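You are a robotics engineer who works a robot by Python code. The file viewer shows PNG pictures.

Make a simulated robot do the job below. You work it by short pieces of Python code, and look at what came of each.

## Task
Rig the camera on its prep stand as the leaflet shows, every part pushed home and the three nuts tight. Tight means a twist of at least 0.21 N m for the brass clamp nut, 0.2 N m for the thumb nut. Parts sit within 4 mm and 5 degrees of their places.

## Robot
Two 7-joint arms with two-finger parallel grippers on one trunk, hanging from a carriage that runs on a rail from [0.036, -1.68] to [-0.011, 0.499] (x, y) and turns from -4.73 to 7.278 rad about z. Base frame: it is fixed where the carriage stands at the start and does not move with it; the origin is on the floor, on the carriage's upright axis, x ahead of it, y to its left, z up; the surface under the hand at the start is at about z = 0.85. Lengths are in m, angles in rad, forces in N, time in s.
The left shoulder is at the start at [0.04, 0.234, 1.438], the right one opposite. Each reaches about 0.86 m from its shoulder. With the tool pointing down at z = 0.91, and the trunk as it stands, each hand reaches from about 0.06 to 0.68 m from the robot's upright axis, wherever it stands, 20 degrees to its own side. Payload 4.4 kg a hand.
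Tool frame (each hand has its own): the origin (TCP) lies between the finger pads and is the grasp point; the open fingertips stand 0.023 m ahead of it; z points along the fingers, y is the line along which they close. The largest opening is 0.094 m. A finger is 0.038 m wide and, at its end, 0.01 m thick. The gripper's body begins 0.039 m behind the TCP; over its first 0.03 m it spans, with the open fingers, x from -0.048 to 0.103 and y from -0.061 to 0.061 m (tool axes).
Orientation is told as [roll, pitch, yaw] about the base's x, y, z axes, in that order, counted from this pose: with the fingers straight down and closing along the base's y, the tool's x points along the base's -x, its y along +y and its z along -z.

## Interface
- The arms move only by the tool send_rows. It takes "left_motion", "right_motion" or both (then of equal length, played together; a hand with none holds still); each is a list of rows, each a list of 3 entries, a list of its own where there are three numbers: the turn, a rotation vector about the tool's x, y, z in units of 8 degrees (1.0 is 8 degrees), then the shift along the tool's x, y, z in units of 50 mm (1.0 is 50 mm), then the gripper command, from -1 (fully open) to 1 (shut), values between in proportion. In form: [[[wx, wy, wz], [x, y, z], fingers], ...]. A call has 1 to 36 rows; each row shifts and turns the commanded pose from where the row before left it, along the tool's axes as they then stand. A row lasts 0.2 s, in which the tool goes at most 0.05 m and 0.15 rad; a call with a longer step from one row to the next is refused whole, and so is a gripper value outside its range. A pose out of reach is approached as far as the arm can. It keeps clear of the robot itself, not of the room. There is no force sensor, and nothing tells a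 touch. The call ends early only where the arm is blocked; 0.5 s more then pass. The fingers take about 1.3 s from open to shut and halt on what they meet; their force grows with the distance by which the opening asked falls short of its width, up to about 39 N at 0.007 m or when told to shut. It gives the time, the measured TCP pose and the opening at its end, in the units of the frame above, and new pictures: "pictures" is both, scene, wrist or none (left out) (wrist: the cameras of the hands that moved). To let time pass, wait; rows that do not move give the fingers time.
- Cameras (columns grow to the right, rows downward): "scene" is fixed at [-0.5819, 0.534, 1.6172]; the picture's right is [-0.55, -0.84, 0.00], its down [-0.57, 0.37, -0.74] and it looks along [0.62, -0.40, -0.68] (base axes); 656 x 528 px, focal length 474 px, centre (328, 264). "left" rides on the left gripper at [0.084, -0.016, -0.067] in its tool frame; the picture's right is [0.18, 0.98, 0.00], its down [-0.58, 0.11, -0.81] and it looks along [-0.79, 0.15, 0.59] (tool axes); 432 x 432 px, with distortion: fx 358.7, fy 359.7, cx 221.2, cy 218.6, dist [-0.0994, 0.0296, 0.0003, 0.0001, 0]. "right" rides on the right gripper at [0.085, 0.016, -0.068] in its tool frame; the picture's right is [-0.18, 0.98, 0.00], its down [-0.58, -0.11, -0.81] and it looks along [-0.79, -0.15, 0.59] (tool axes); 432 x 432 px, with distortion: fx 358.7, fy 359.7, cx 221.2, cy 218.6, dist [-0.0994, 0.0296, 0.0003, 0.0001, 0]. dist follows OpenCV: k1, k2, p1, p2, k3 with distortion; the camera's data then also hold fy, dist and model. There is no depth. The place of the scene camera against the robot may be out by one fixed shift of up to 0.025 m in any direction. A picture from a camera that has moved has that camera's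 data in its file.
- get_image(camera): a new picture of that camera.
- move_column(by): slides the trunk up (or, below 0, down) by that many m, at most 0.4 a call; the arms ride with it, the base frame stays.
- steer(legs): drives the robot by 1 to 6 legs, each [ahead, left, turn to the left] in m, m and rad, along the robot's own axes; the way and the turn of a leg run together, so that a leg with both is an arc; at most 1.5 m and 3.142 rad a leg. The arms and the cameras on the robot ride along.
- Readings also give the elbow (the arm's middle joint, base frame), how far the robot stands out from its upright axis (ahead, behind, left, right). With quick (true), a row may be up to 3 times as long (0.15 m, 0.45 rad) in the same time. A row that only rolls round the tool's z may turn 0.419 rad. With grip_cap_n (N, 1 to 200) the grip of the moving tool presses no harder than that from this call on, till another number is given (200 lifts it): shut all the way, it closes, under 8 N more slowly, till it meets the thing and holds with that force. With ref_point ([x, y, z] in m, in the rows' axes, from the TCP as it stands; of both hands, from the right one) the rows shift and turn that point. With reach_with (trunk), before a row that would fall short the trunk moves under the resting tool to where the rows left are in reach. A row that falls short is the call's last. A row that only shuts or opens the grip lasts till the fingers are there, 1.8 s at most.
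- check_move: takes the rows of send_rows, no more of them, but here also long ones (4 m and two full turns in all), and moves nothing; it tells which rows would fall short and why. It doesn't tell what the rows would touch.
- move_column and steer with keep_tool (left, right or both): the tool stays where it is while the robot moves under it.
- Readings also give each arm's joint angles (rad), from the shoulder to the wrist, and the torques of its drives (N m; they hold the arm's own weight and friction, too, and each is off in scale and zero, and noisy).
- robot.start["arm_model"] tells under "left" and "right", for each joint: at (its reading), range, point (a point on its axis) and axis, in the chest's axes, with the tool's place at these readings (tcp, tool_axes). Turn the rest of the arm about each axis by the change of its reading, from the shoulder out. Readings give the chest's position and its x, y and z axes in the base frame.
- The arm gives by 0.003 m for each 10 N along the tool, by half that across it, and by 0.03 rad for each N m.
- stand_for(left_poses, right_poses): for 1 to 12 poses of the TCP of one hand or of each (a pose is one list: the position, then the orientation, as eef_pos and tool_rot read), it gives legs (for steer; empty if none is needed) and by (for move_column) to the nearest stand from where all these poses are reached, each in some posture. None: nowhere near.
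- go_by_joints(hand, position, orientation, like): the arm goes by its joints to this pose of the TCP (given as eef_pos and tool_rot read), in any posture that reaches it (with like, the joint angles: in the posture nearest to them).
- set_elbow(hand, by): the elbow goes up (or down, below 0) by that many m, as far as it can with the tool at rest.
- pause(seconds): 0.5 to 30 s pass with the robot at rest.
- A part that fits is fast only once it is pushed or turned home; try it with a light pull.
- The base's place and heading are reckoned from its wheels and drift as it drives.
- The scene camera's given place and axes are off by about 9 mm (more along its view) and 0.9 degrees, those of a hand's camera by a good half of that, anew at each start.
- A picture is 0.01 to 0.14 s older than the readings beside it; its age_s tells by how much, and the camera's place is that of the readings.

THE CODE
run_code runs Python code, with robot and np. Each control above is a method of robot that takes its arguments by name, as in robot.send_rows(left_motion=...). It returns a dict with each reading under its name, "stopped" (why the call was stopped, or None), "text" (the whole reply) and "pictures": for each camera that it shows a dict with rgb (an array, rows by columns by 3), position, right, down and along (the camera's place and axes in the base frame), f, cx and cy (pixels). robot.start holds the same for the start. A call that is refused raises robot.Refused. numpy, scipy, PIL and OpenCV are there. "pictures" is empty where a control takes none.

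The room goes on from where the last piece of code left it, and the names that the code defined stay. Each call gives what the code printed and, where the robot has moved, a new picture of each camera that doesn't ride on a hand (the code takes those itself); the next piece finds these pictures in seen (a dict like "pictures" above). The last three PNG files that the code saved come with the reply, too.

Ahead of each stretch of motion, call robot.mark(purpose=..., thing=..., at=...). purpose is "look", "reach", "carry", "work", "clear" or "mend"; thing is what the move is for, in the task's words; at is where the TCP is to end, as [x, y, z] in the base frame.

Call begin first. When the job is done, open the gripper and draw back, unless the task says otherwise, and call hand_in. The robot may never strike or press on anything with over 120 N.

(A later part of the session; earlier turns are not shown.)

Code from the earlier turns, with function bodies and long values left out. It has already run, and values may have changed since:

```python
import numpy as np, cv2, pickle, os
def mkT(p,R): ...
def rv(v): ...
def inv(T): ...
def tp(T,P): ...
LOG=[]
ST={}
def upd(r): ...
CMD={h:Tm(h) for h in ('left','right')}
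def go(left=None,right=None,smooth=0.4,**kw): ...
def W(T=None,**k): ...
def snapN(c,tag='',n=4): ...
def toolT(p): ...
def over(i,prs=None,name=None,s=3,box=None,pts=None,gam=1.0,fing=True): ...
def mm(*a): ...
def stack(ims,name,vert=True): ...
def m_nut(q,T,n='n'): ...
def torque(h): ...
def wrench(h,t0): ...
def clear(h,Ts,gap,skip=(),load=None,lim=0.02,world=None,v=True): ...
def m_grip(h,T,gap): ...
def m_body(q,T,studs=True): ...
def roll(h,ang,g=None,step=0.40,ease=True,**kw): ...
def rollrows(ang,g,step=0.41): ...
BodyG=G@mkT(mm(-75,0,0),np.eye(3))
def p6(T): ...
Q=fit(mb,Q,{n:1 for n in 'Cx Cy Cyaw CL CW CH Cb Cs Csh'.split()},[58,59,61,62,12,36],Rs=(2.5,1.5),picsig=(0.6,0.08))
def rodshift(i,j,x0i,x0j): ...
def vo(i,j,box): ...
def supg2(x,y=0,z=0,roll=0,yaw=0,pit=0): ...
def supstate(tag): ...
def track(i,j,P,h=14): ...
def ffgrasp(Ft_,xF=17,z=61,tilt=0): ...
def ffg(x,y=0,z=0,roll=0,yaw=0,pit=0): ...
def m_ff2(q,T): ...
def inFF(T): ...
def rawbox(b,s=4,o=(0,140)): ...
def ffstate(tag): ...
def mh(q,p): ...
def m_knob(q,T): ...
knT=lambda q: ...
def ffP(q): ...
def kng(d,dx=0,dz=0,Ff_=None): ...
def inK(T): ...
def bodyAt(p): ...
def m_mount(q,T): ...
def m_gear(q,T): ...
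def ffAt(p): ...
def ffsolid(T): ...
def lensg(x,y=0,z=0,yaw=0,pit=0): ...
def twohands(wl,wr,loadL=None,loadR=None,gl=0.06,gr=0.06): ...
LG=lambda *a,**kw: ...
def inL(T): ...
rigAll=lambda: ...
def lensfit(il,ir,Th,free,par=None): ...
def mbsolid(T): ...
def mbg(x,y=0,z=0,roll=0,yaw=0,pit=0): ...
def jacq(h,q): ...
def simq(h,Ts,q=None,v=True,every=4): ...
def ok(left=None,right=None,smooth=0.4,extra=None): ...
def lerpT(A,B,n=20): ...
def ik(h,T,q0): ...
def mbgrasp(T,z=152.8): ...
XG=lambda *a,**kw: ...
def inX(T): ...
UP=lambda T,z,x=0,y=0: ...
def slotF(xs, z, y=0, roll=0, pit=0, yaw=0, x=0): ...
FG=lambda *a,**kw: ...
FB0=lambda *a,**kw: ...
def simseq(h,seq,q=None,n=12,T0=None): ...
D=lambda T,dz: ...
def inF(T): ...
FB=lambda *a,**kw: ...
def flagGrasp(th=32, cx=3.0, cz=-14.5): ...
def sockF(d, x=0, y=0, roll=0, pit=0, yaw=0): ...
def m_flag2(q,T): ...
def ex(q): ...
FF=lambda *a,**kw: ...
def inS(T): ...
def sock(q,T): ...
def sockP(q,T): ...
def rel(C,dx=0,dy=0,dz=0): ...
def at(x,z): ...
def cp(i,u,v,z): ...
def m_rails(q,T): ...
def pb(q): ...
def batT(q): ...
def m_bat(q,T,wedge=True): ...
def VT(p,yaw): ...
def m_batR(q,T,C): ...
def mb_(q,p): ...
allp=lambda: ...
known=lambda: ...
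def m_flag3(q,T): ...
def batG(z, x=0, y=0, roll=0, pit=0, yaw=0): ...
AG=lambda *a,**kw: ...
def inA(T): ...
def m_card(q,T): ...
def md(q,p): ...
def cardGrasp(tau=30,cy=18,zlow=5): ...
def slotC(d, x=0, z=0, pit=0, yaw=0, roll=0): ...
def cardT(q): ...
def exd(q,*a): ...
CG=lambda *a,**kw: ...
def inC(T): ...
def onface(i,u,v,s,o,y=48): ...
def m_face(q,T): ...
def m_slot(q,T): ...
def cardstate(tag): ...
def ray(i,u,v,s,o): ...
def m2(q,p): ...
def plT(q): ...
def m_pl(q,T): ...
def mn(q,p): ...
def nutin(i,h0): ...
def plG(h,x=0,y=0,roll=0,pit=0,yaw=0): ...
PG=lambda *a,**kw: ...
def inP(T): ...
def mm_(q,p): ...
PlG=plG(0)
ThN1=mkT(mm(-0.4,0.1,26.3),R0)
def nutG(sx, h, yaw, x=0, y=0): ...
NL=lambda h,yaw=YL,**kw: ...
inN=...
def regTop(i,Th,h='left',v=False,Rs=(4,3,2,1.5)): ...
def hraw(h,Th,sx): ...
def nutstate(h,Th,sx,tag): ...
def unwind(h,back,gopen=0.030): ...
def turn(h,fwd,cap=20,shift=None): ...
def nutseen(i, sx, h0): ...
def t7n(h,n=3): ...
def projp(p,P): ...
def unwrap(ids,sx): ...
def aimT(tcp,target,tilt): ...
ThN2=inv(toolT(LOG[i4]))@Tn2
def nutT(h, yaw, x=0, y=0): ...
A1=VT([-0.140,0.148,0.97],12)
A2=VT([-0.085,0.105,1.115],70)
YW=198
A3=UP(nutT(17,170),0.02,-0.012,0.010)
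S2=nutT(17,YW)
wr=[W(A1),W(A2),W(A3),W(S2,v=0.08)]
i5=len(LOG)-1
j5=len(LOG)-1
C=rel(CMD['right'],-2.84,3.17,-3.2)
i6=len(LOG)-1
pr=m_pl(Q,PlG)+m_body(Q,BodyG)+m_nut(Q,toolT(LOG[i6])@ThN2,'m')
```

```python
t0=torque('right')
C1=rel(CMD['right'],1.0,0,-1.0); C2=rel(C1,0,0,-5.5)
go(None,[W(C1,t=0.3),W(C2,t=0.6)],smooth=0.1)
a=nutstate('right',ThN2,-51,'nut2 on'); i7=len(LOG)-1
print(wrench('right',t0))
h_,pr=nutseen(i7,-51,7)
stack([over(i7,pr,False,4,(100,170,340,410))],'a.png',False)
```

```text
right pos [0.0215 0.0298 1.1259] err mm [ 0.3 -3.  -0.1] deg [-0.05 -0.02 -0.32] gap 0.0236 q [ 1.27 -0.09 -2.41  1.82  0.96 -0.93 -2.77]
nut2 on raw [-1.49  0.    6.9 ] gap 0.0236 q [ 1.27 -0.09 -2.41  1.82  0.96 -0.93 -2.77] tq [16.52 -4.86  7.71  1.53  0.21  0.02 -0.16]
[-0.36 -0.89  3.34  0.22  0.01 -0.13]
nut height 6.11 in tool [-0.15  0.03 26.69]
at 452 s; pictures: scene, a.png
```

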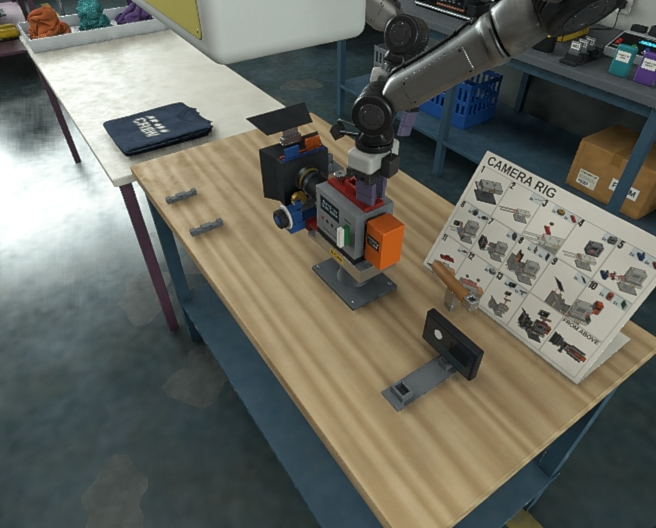

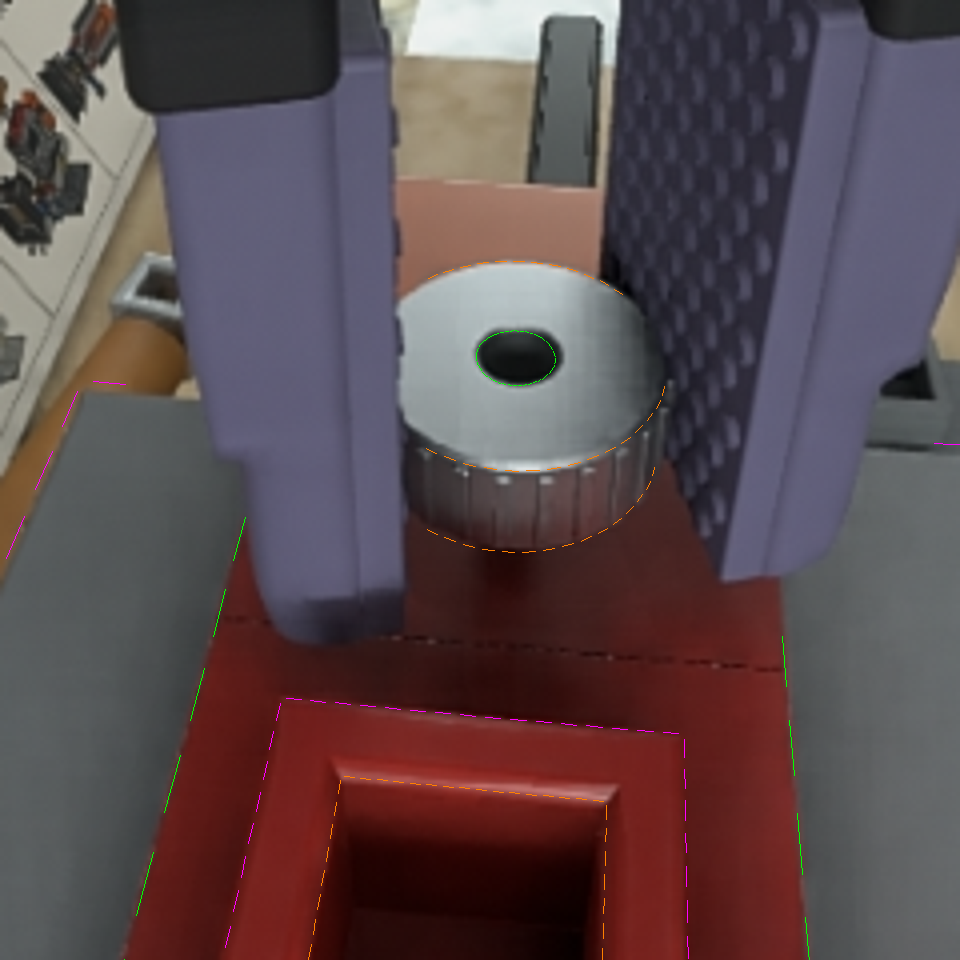

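```python
for i in range(229,248): 
    c=LOG[i]['cmd']; c=c['left'] if isinstance(c,dict) else c
    print(i,LOG[i]['tag'],inN(c@ThN1)[0],np.round(LOG[i]['q'][6],2) if not isinstance(LOG[i]['q'],dict) else '')
robot.mark(purpose='work',thing='rear thumb nut',at=[float(x) for x in nutT(1.7,YW)[:3,3]])
C3=rel(CMD['right'],0,-0.5,-4.5)
go(None,[W(C3,t=0.5)],smooth=0.1)
print(wrench('right',t0))
roll('right',5.5)
a=nutstate('right',ThN2,-51,'nut2 t1'); i8=len(LOG)-1
h_,pr=nutseen(i8,-51,5)
print(ST['text'])
b=snapN('left','nut2 t1',3); j8=len(LOG)-1
stack([over(i8,pr,False,4,(100,170,340,410)),over(j8,pr,False,8,(80,190,200,310))],'a.png',False)
```

```text
Traceback (most recent call last):
  File "code300", line 2, in <module>
    c=LOG[i]['cmd']; c=c['left'] if isinstance(c,dict) else c
      ~~~~~~^^^^^^^
KeyError: 'cmd'
at 452 s; pictures: none, as the robot has not moved
```

```python
robot.mark(purpose='work',thing='rear thumb nut',at=[float(x) for x in nutT(1.7,YW)[:3,3]])
C3=rel(CMD['right'],0,-0.5,-4.5)
go(None,[W(C3,t=0.5)],smooth=0.1)
print(wrench('right',t0))
roll('right',5.5)
a=nutstate('right',ThN2,-51,'nut2 t1'); i8=len(LOG)-1
h_,pr=nutseen(i8,-51,5)
print(ST['text'])
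b=snapN('left','nut2 t1',3); j8=len(LOG)-1
stack([over(i8,pr,False,4,(100,170,340,410)),over(j8,pr,False,8,(80,190,200,310))],'a.png',False)
```

```text
right pos [0.0221 0.0294 1.1245] err mm [ 0.9 -2.9  3. ] deg [-0.07  0.04 -0.26] gap 0.0236 q [ 1.27 -0.09 -2.42  1.82  0.96 -0.92 -2.77]
[  7.01   0.22 -10.62   0.05   0.49  -0.15]
nut2 t1 raw [-0.27 -0.46  4.15] gap 0.0236 q [ 0.07  0.11 -1.01  1.81  0.12 -1.76  1.5 ] tq [ 4.21 -8.39  2.    3.88 -0.04  0.37 -0.24]
nut height 3.49 in tool [-0.23 -0.28 27.04]
clock: 455.9
left_eef_pos: [0.1518, -0.1045, 1.1853]
left_tool_rot: [-0.002, -0.316, 1.861]
left_finger_gap: 0.0907
left_joint angles: [1.141, 0.663, -1.855, 1.777, 1.431, -1.161, -1.719]
left_joint torques: [15.3, 1.29, 3.8, 0.67, 0.08, -0.09, 0.11]
left_elbow: [0.4334, -0.0423, 1.493]
right_eef_pos: [0.0232, 0.0289, 1.1229]
right_tool_rot: [-0.001, 0.002, -2.04]
right_finger_gap: 0.0236
right_joint angles: [0.066, 0.106, -1.011, 1.812, 0.117, -1.758, 1.499]
right_joint torques: [4.21, -8.39, 2.0, 3.88, -0.04, 0.37, -0.24]
right_elbow: [-0.2522, 0.203, 1.2566]
right joints allow a turn about the tool's z of: [1.396, -5.76]
trunk travel left (down, up): [-0.766, 0.004]
robot x, y, heading: [-0.0061, 0.2827, -1.578]
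stands out: [0.509, 0.094, 0.517, 0.319]
chest position: [-0.006, 0.2812, 1.6293]
chest axes: [[-0.0033, -1.0, -0.0001], [1.0, -0.0033, -0.0001], [0.0001, -0.0001, 1.0]]
at 456 s; pictures: scene, a.png
```

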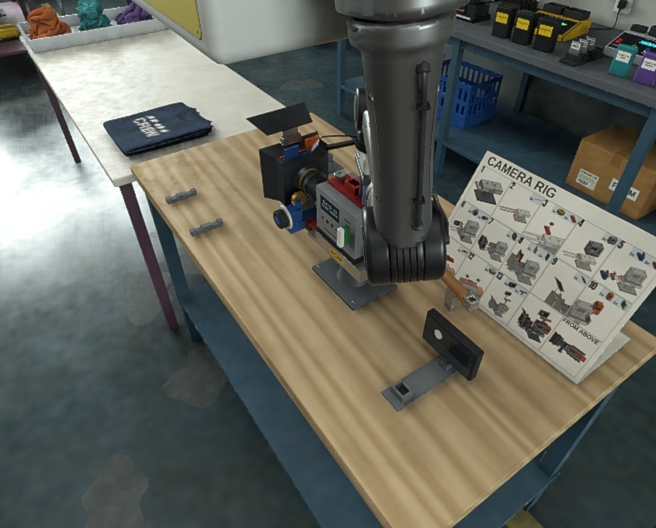

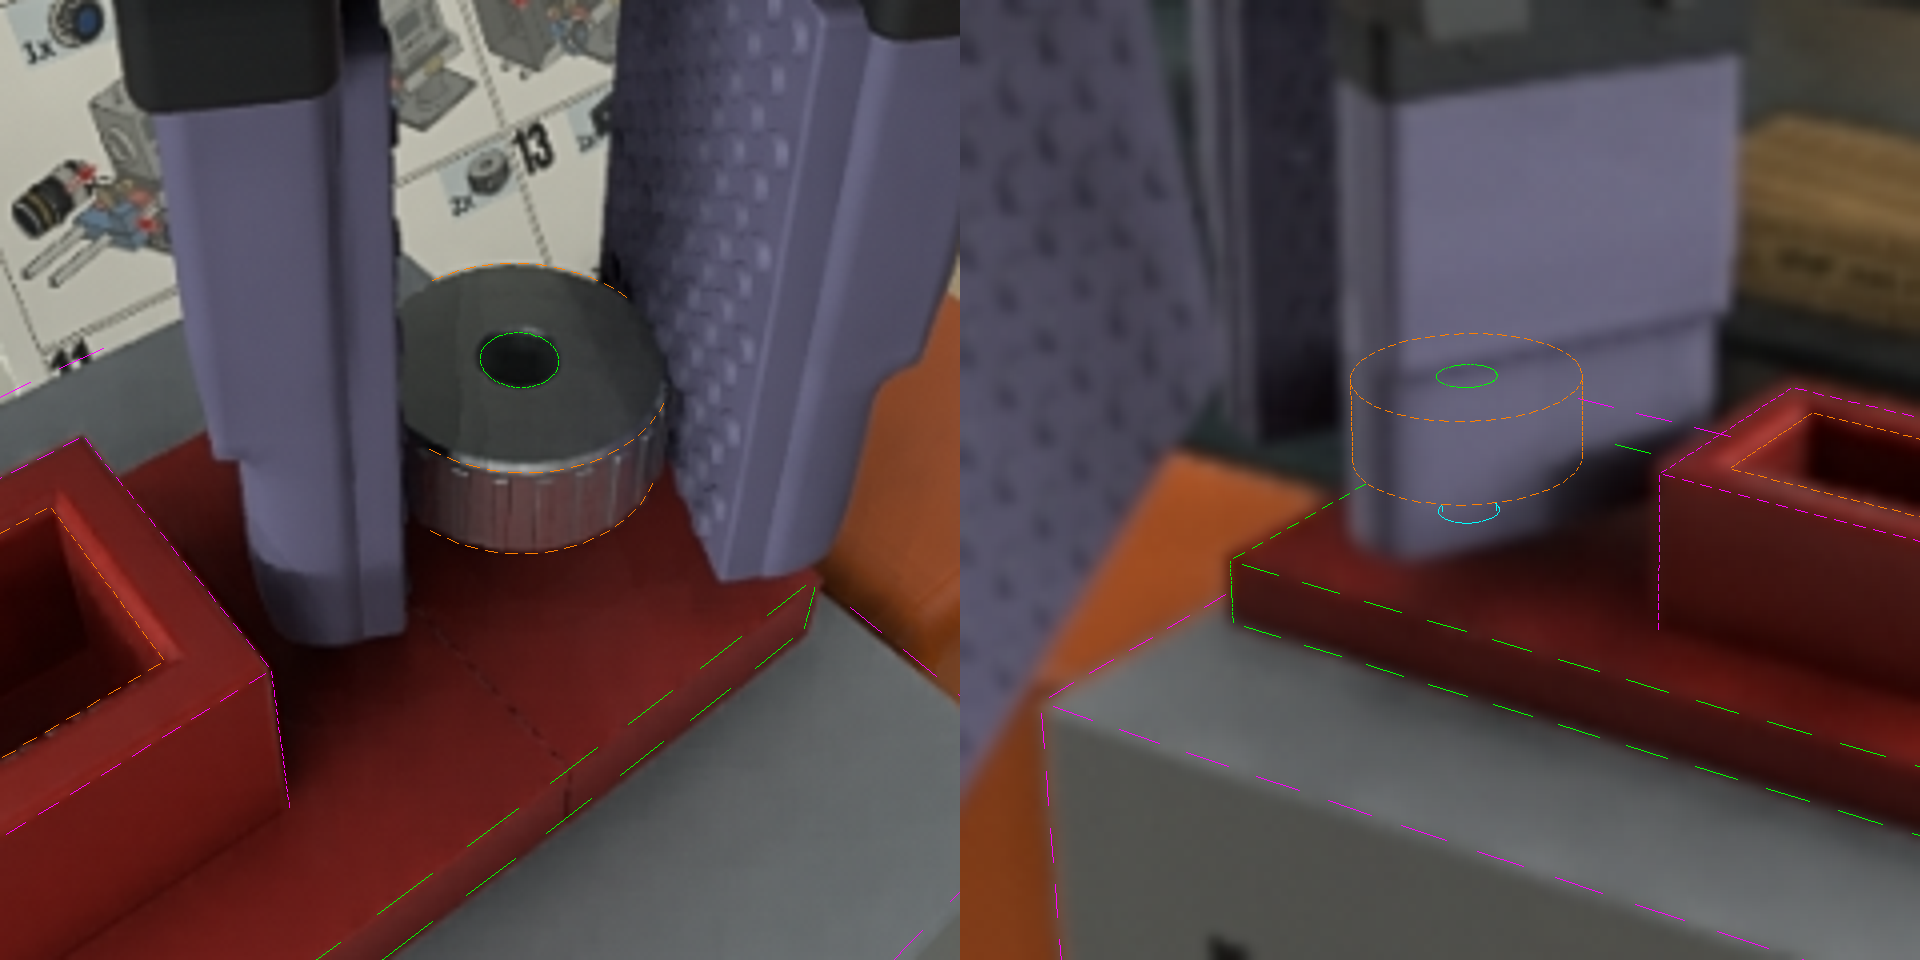

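```python
print(inN(CMD['right']@ThN2,-51))
sft=inv(CMD['right'])[:3,:3]@mm(0.8,-1.3,0)
rows=[[[0,0,0.2/np.radians(8)],list(sft/0.05),1.0]]+rollrows(1.1,1.0)
r=robot.send_rows(right_motion=rows); upd(r); CMD['right']=CMD['right']@mkT(sft,rv([0,0,0.2]))@mkT([0,0,0],rv([0,0,1.1])); print(r['stopped'],ST['right_joint angles'],ST['right_joint torques'])
unwind('right',6.8,0.030)
a=nutstate('right',ThN2,-51,'nut2 b1'); i9=len(LOG)-1
h_,pr=nutseen(i9,-51,3.5)
print([l for l in ST['text'].split('\n') if 'allow' in l or 'elbow' in l])
stack([over(i9,pr,False,4,(100,170,340,410))],'a.png',False)
```

```text
(array([-1.84,  2.81,  2.8 ]), array([-0.02,  0.11]))
None [-0.197, -0.131, -0.682, 1.812, -0.229, -1.74, 2.391] [3.58, -11.16, -0.03, 6.54, 0.12, 1.1, -0.25]
nut2 b1 raw [ 0.71 -1.12  1.89] gap 0.0294 q [ 1.24 -0.07 -2.39  1.8   0.95 -0.96 -2.81] tq [14.18 -5.1   8.19  1.88  0.04 -0.03 -0.35]
nut height 3.3 in tool [-0.57 -1.63 25.42]
['left_elbow: [0.4348, -0.0429, 1.4914]', 'right_elbow: [-0.1928, -0.1055, 1.4884]', "right joints allow a turn about the tool's z of: [6.283, -0.349]"]
at 462 s; pictures: scene, a.png
```

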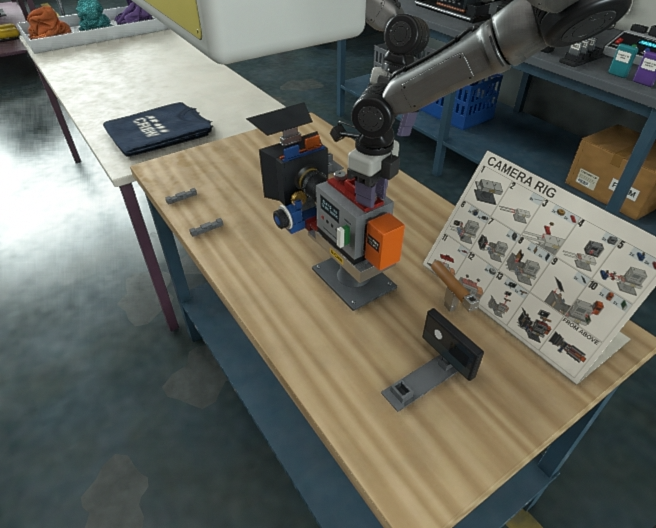

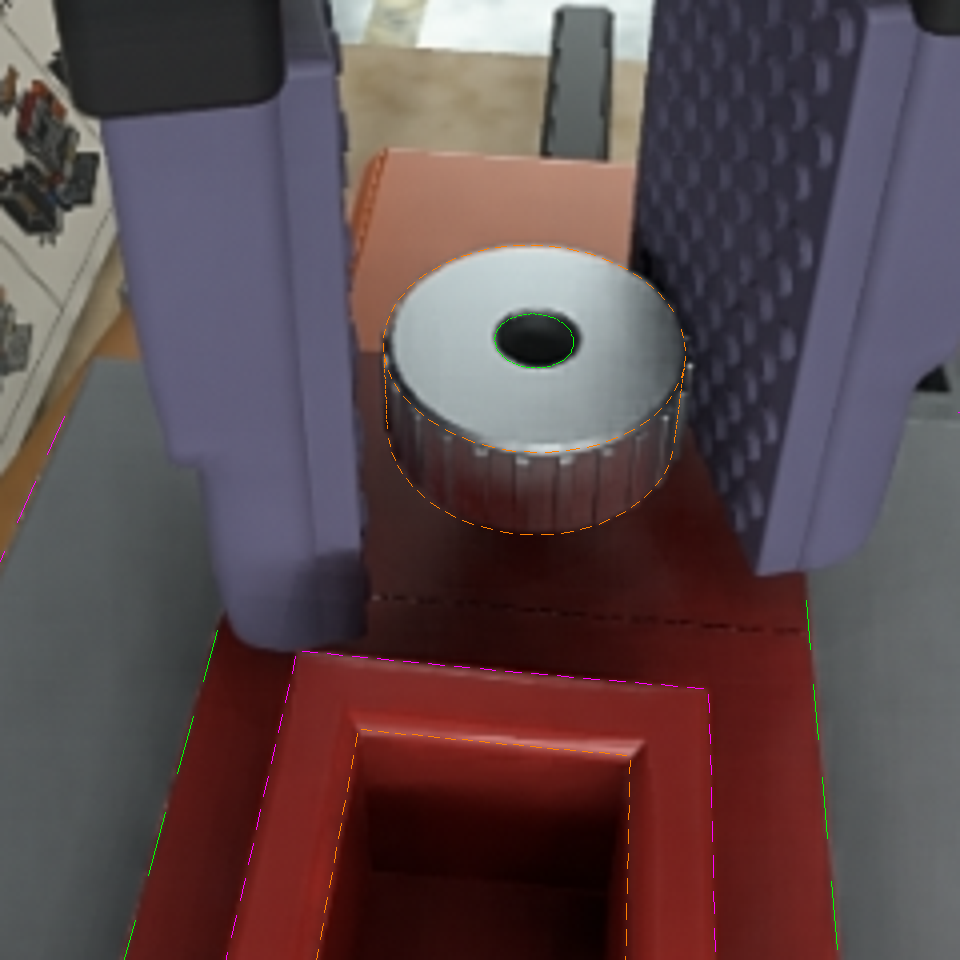

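```python
turn('right',6.7,20,shift=mm(-0.4,-0.8,1.0))
print(ST['right_joint torques'],ST['right_finger_gap'])
a=nutstate('right',ThN2,-51,'nut2 t2'); i10=len(LOG)-1
h_,pr=nutseen(i10,-51,2.5)
stack([over(i10,pr,False,4,(100,170,340,410))],'a.png',False)
```

```text
[4.27, -9.57, 1.49, 7.35, -0.56, 0.27, -0.3] 0.0237
nut2 t2 raw [-0.21  0.06  1.46] gap 0.0237 q [-0.18 -0.11 -0.7   1.8  -0.2  -1.73  2.33] tq [ 4.27 -9.57  1.49  7.35 -0.56  0.27 -0.3 ]
nut height 2.51 in tool [-0.94  0.22 24.68]
at 467 s; pictures: scene, a.png
```

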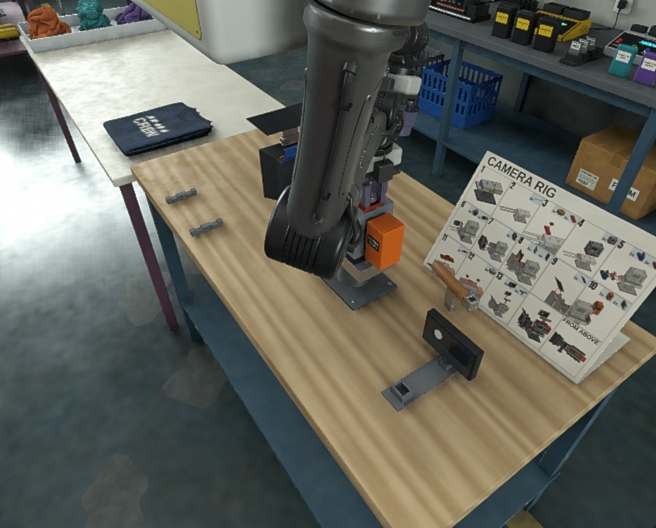

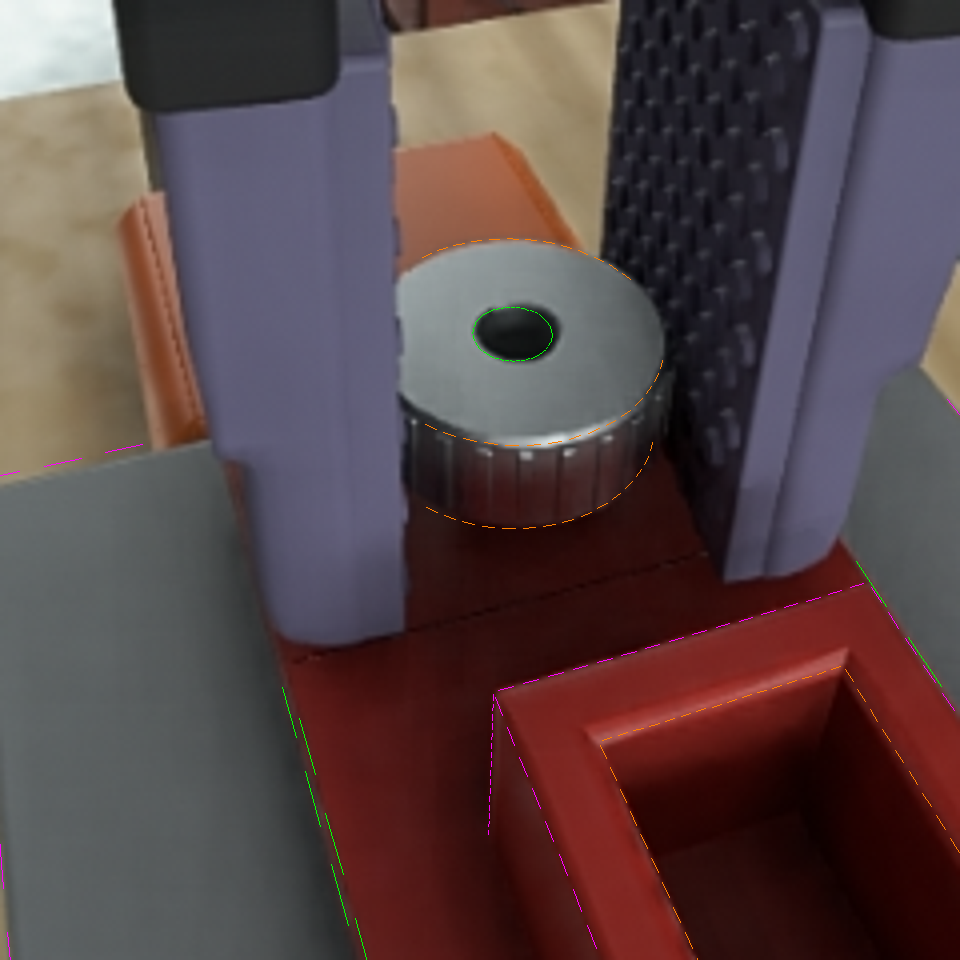

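```python
unwind('right',6.7,0.030)
a=nutstate('right',ThN2,-51,'nut2 b2'); i11=len(LOG)-1
h_,pr=nutseen(i11,-51,2.5)
e=tp(inv(toolT(LOG[i11])),nutG(-51,h_,0)[:3,3])
turn('right',6.7,20,shift=np.clip([0.6*e[0],0.4*e[1],0],-0.001,0.001))
a=nutstate('right',ThN2,-51,'nut2 t3'); i12=len(LOG)-1
h_,pr=nutseen(i12,-51,1.8)
stack([over(i11,[],False,4,(100,170,340,410)),over(i12,pr,False,4,(100,170,340,410))],'a.png',False)
```

```text
nut2 b2 raw [ 0.1  -1.2   1.06] gap 0.0301 q [ 1.24 -0.07 -2.4   1.8   0.95 -0.95 -2.8 ] tq [15.07 -4.79  7.41  1.85  0.27  0.03 -0.1 ]
nut height 2.25 in tool [-0.8  -0.96 25.44]
nut2 t3 raw [-1.09 -0.31  0.79] gap 0.0237 q [-0.18 -0.1  -0.7   1.81 -0.2  -1.73  2.34] tq [ 3.28 -9.68  0.36  7.27 -0.17  0.04 -0.28]
nut height 1.29 in tool [-0.24  0.1  25.83]
at 476 s; pictures: scene, a.png
```

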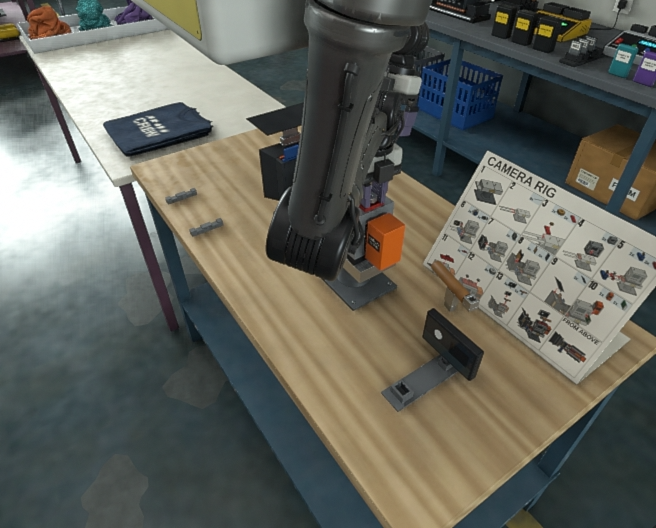

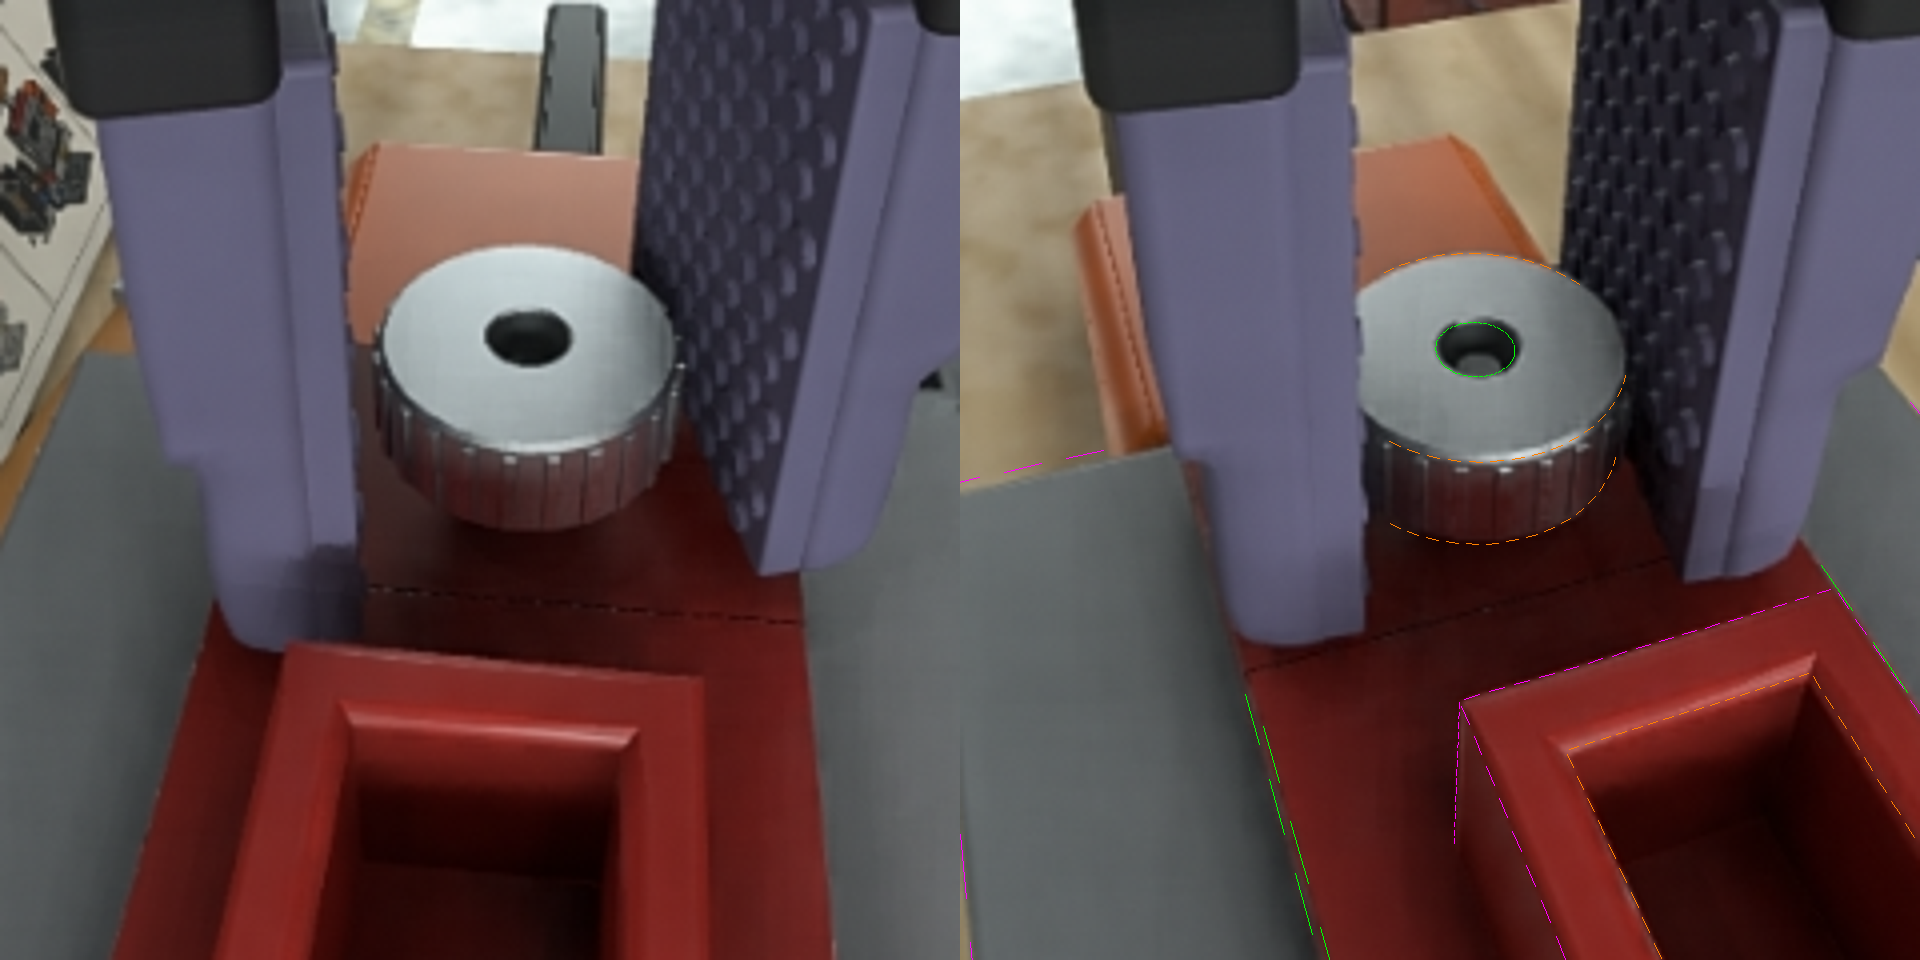

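```python
unwrap([i9,i10,i11,i12],-51)
stack([over(246,[],False,10,(170,225,266,321)),over(i12,[],False,10,(180,225,276,321))],'b.png',False)
```

```text
nut height 3.29 in tool [-0.55 -1.62 25.4 ]
259 yaw -2.824
nut height 2.5 in tool [-0.94  0.22 24.69]
260 yaw 3.033
nut height 2.24 in tool [-0.79 -0.96 25.44]
261 yaw -2.83
nut height 1.3 in tool [-0.25  0.1  25.82]
262 yaw 3.03
at 476 s; pictures: a.png, b.png
```

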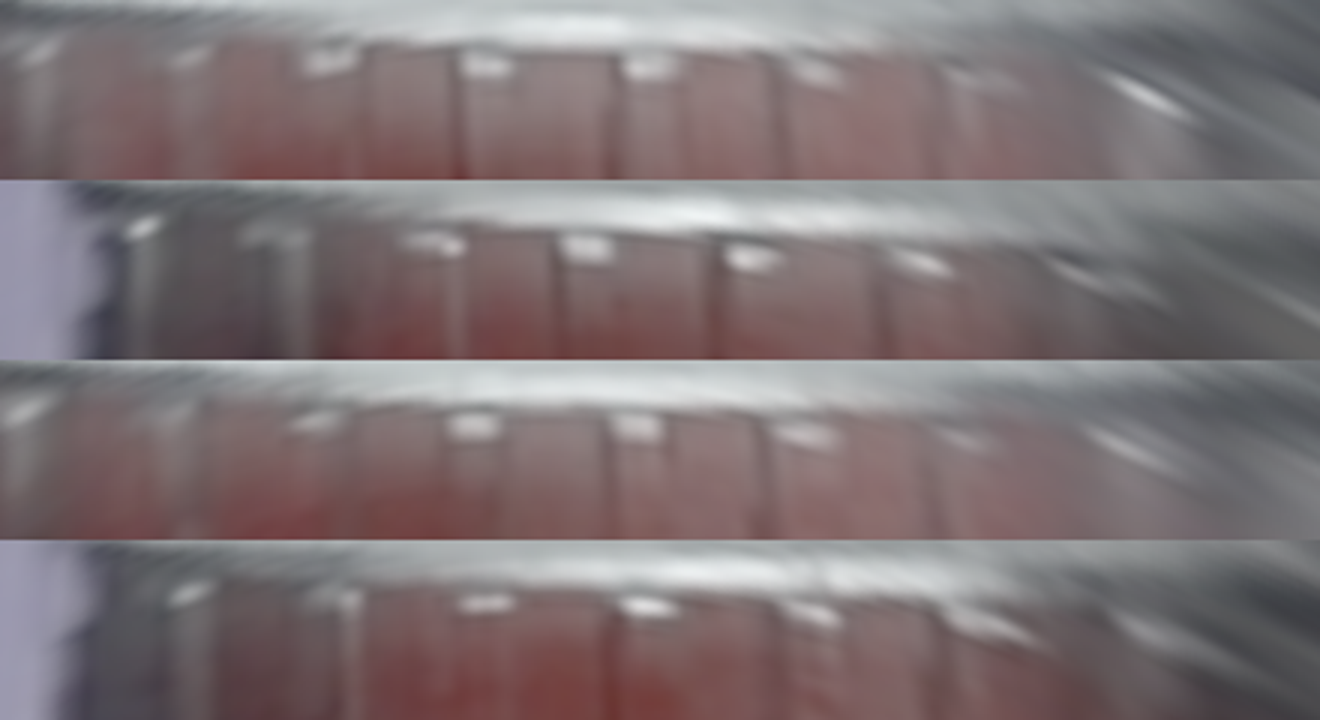

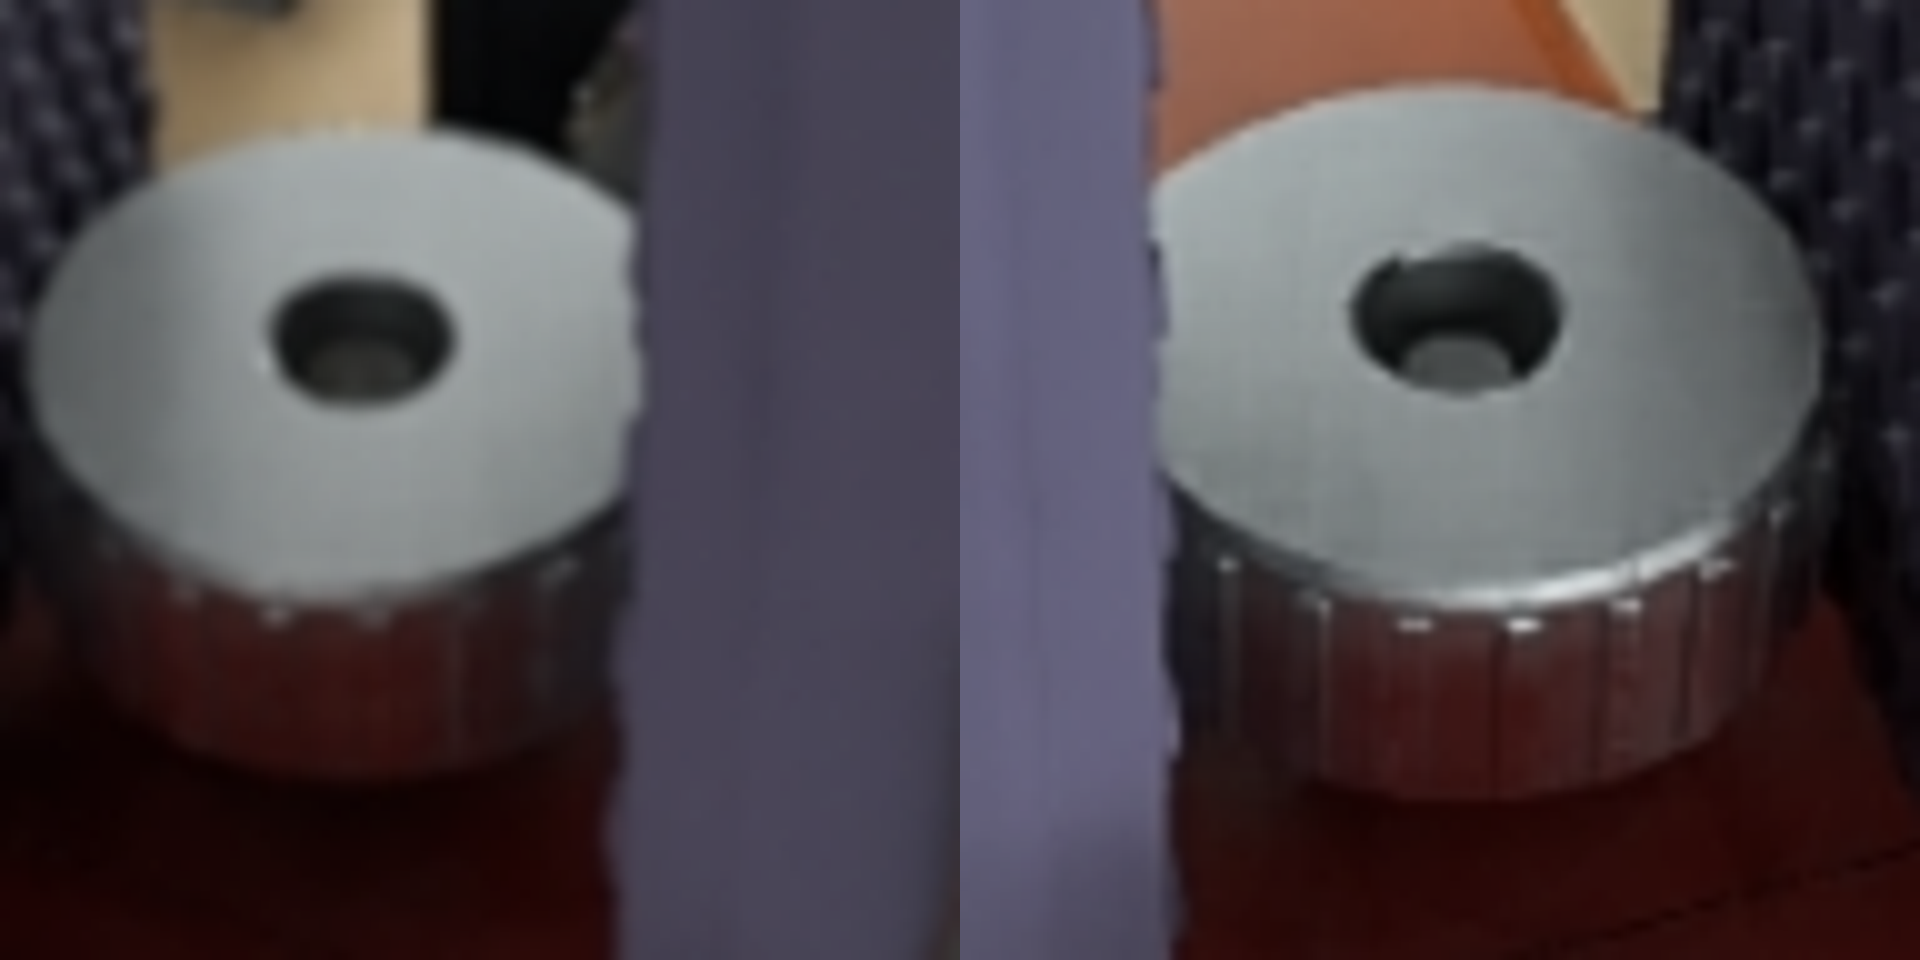

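```python
unwind('right',6.8,0.030)
a=nutstate('right',ThN2,-51,'nut2 b3'); i13=len(LOG)-1
h_,pr=nutseen(i13,-51,1.3)
e=tp(inv(toolT(LOG[i13])),nutG(-51,h_,0)[:3,3])
turn('right',4.6,200,shift=np.clip([0.6*e[0],0.4*e[1],e[2]-0.0245],-0.0012,0.0012))
a=nutstate('right',ThN2,-51,'nut2 t4'); i14=len(LOG)-1
h_,pr=nutseen(i14,-51,1.0)
print(ST['right_tool_rot'],p6(CMD['right'])[5])
stack([over(i13,[],False,8,(170,215,290,335)),over(i14,[],False,8,(170,215,290,335))],'a.png',False)
```

```text
nut2 b3 raw [ 0.28 -0.49  0.96] gap 0.0297 q [ 1.26 -0.09 -2.42  1.81  0.95 -0.93 -2.88] tq [14.57 -4.23  7.65  2.41  0.23 -0.04 -0.13]
nut height 1.17 in tool [-0.88 -1.13 26.38]
nut2 t4 raw [-0.81 -0.13  0.97] gap 0.0238 q [ 0.31  0.22 -1.3   1.81  0.36 -1.67  0.8 ] tq [ 8.97 -3.37  5.67  4.57 -0.46 -0.63 -0.06]
nut height 1.52 in tool [-0.52 -0.52 25.35]
[0.002, -0.002, -1.045] -1.0442480810512282
at 484 s; pictures: scene, a.png
```

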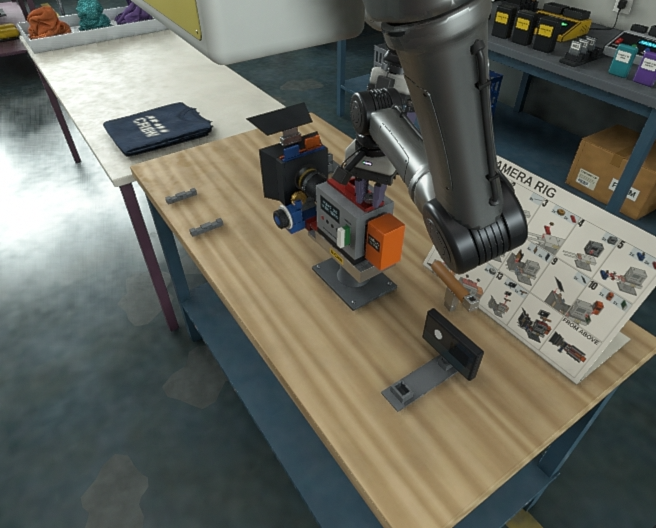

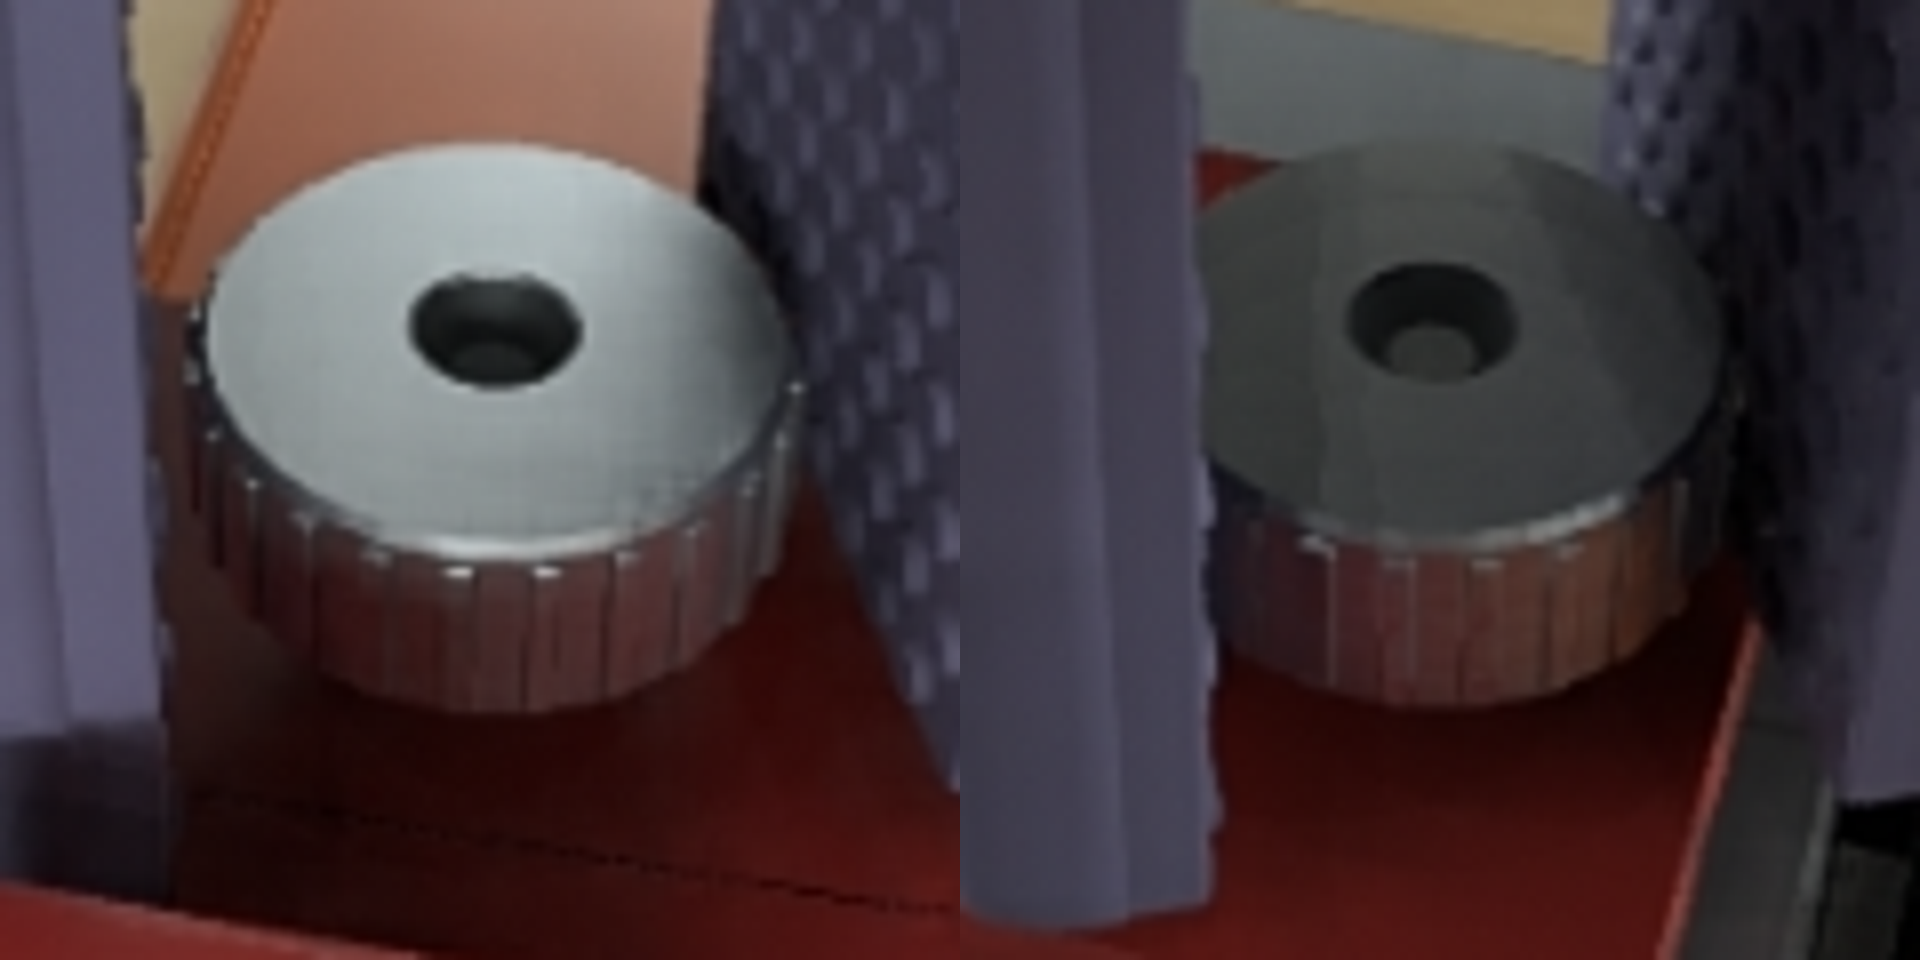

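```python
ids=[i14]
for ang in (0.6,0.18):
    roll('right',ang,ease=False,step=0.2)
    print(ang,'t7',ST['right_joint torques'][6],'lag',round(ST['right_tool_rot'][2]-p6(CMD['right'])[5],4),'gap',ST['right_finger_gap'],'q7',ST['right_joint angles'][6])
    snapN('right','n2 k',3); ids.append(len(LOG)-1)
unwrap(ids,-51)
stack([over(i,[],False,5,(170,215,290,335)) for i in ids],'b.png',False)
```

```text
0.6 t7 -0.05 lag -0.0018 gap 0.0238 q7 1.223
0.18 t7 -0.12 lag -0.0038 gap 0.0235 q7 1.365
nut height 1.64 in tool [-0.29 -0.62 25.04]
264 yaw -1.046
nut height 1.13 in tool [-0.61 -0.49 25.48]
265 yaw -1.645
nut height 1.02 in tool [-0.03 -0.38 25.9 ]
266 yaw -1.829
at 486 s; pictures: scene, a.png, b.png
```

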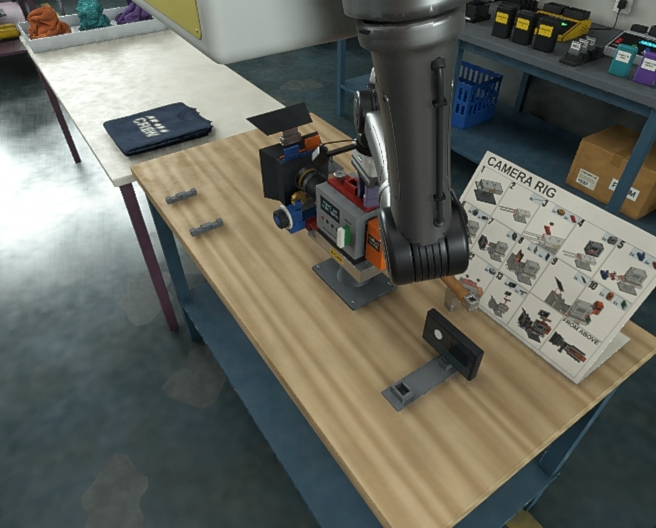

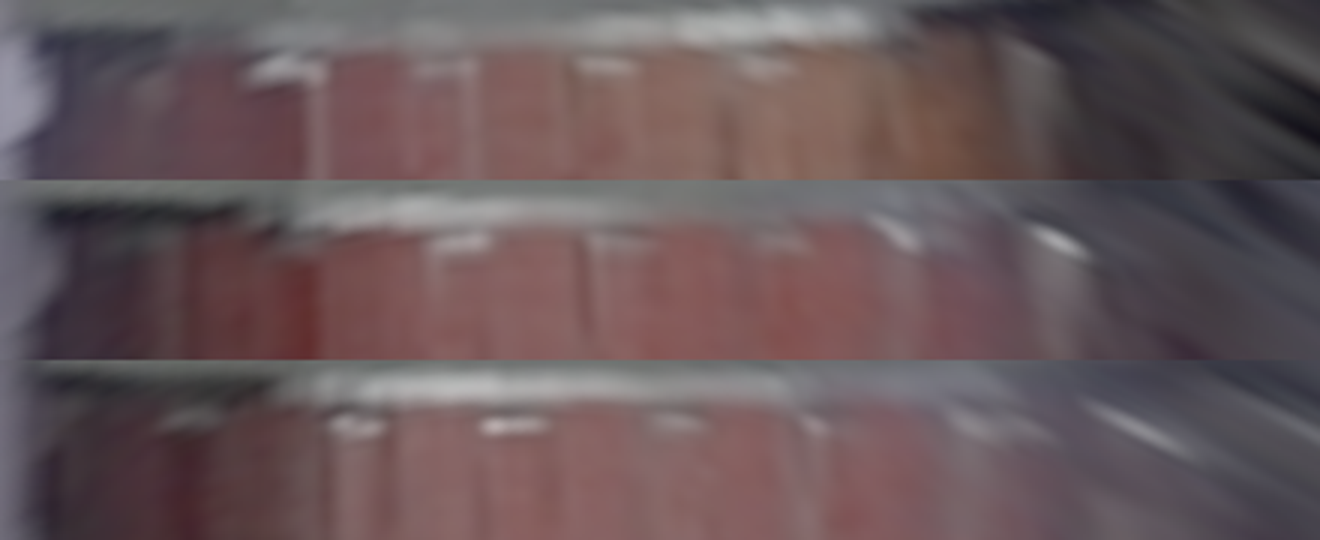

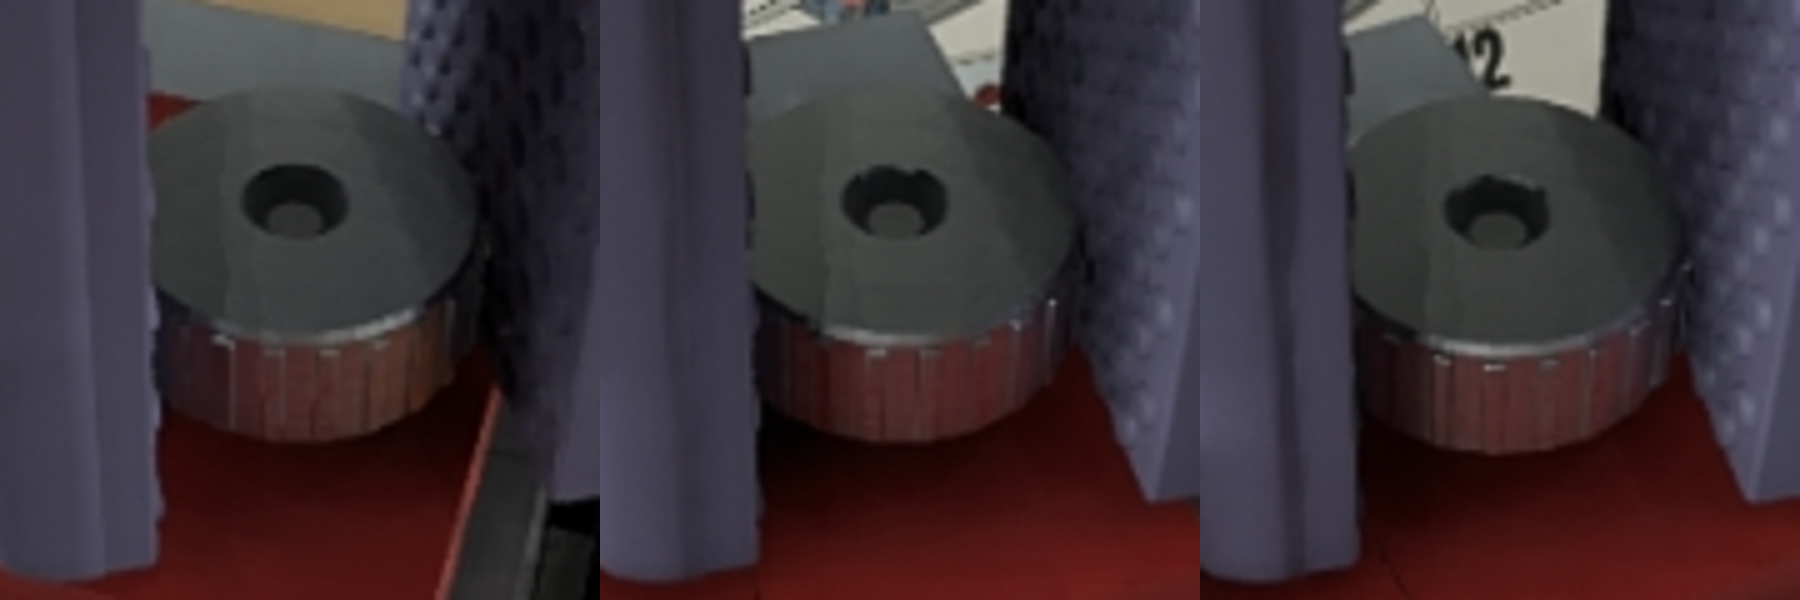

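```python
print([l for l in ST['text'].split('\n') if 'allow' in l])
r=roll('right',1.2,ease=False,step=0.41)
print('t7',ST['right_joint torques'][6],'lag',round(ST['right_tool_rot'][2]-p6(CMD['right'])[5],4),'gap',ST['right_finger_gap'],'q7',ST['right_joint angles'][6])
print([l for l in ST['text'].split('\n') if 'allow' in l])
for n in range(3):
    g_=robot.get_image(camera='right'); print({k_:g_[k_] for k_ in g_ if 'torq' in k_ or k_=='clock'})
snapN('right','n2 k',3); ids.append(len(LOG)-1)
unwrap(ids,-51)
```

```text
["right joints allow a turn about the tool's z of: [1.571, -5.585]"]
t7 0.09 lag -0.0018 gap 0.0234 q7 2.176
["right joints allow a turn about the tool's z of: [0.524, -6.283]"]
{}
{}
{}
nut height 1.58 in tool [-0.29 -0.62 25.11]
264 yaw -1.046
nut height 1.15 in tool [-0.56 -0.52 25.38]
265 yaw -1.645
nut height 1.05 in tool [-0.04 -0.37 25.9 ]
266 yaw -1.829
nut height 0.24 in tool [ 1.02 -0.07 26.06]
267 yaw -3.025
at 487 s; pictures: scene, a.png
```

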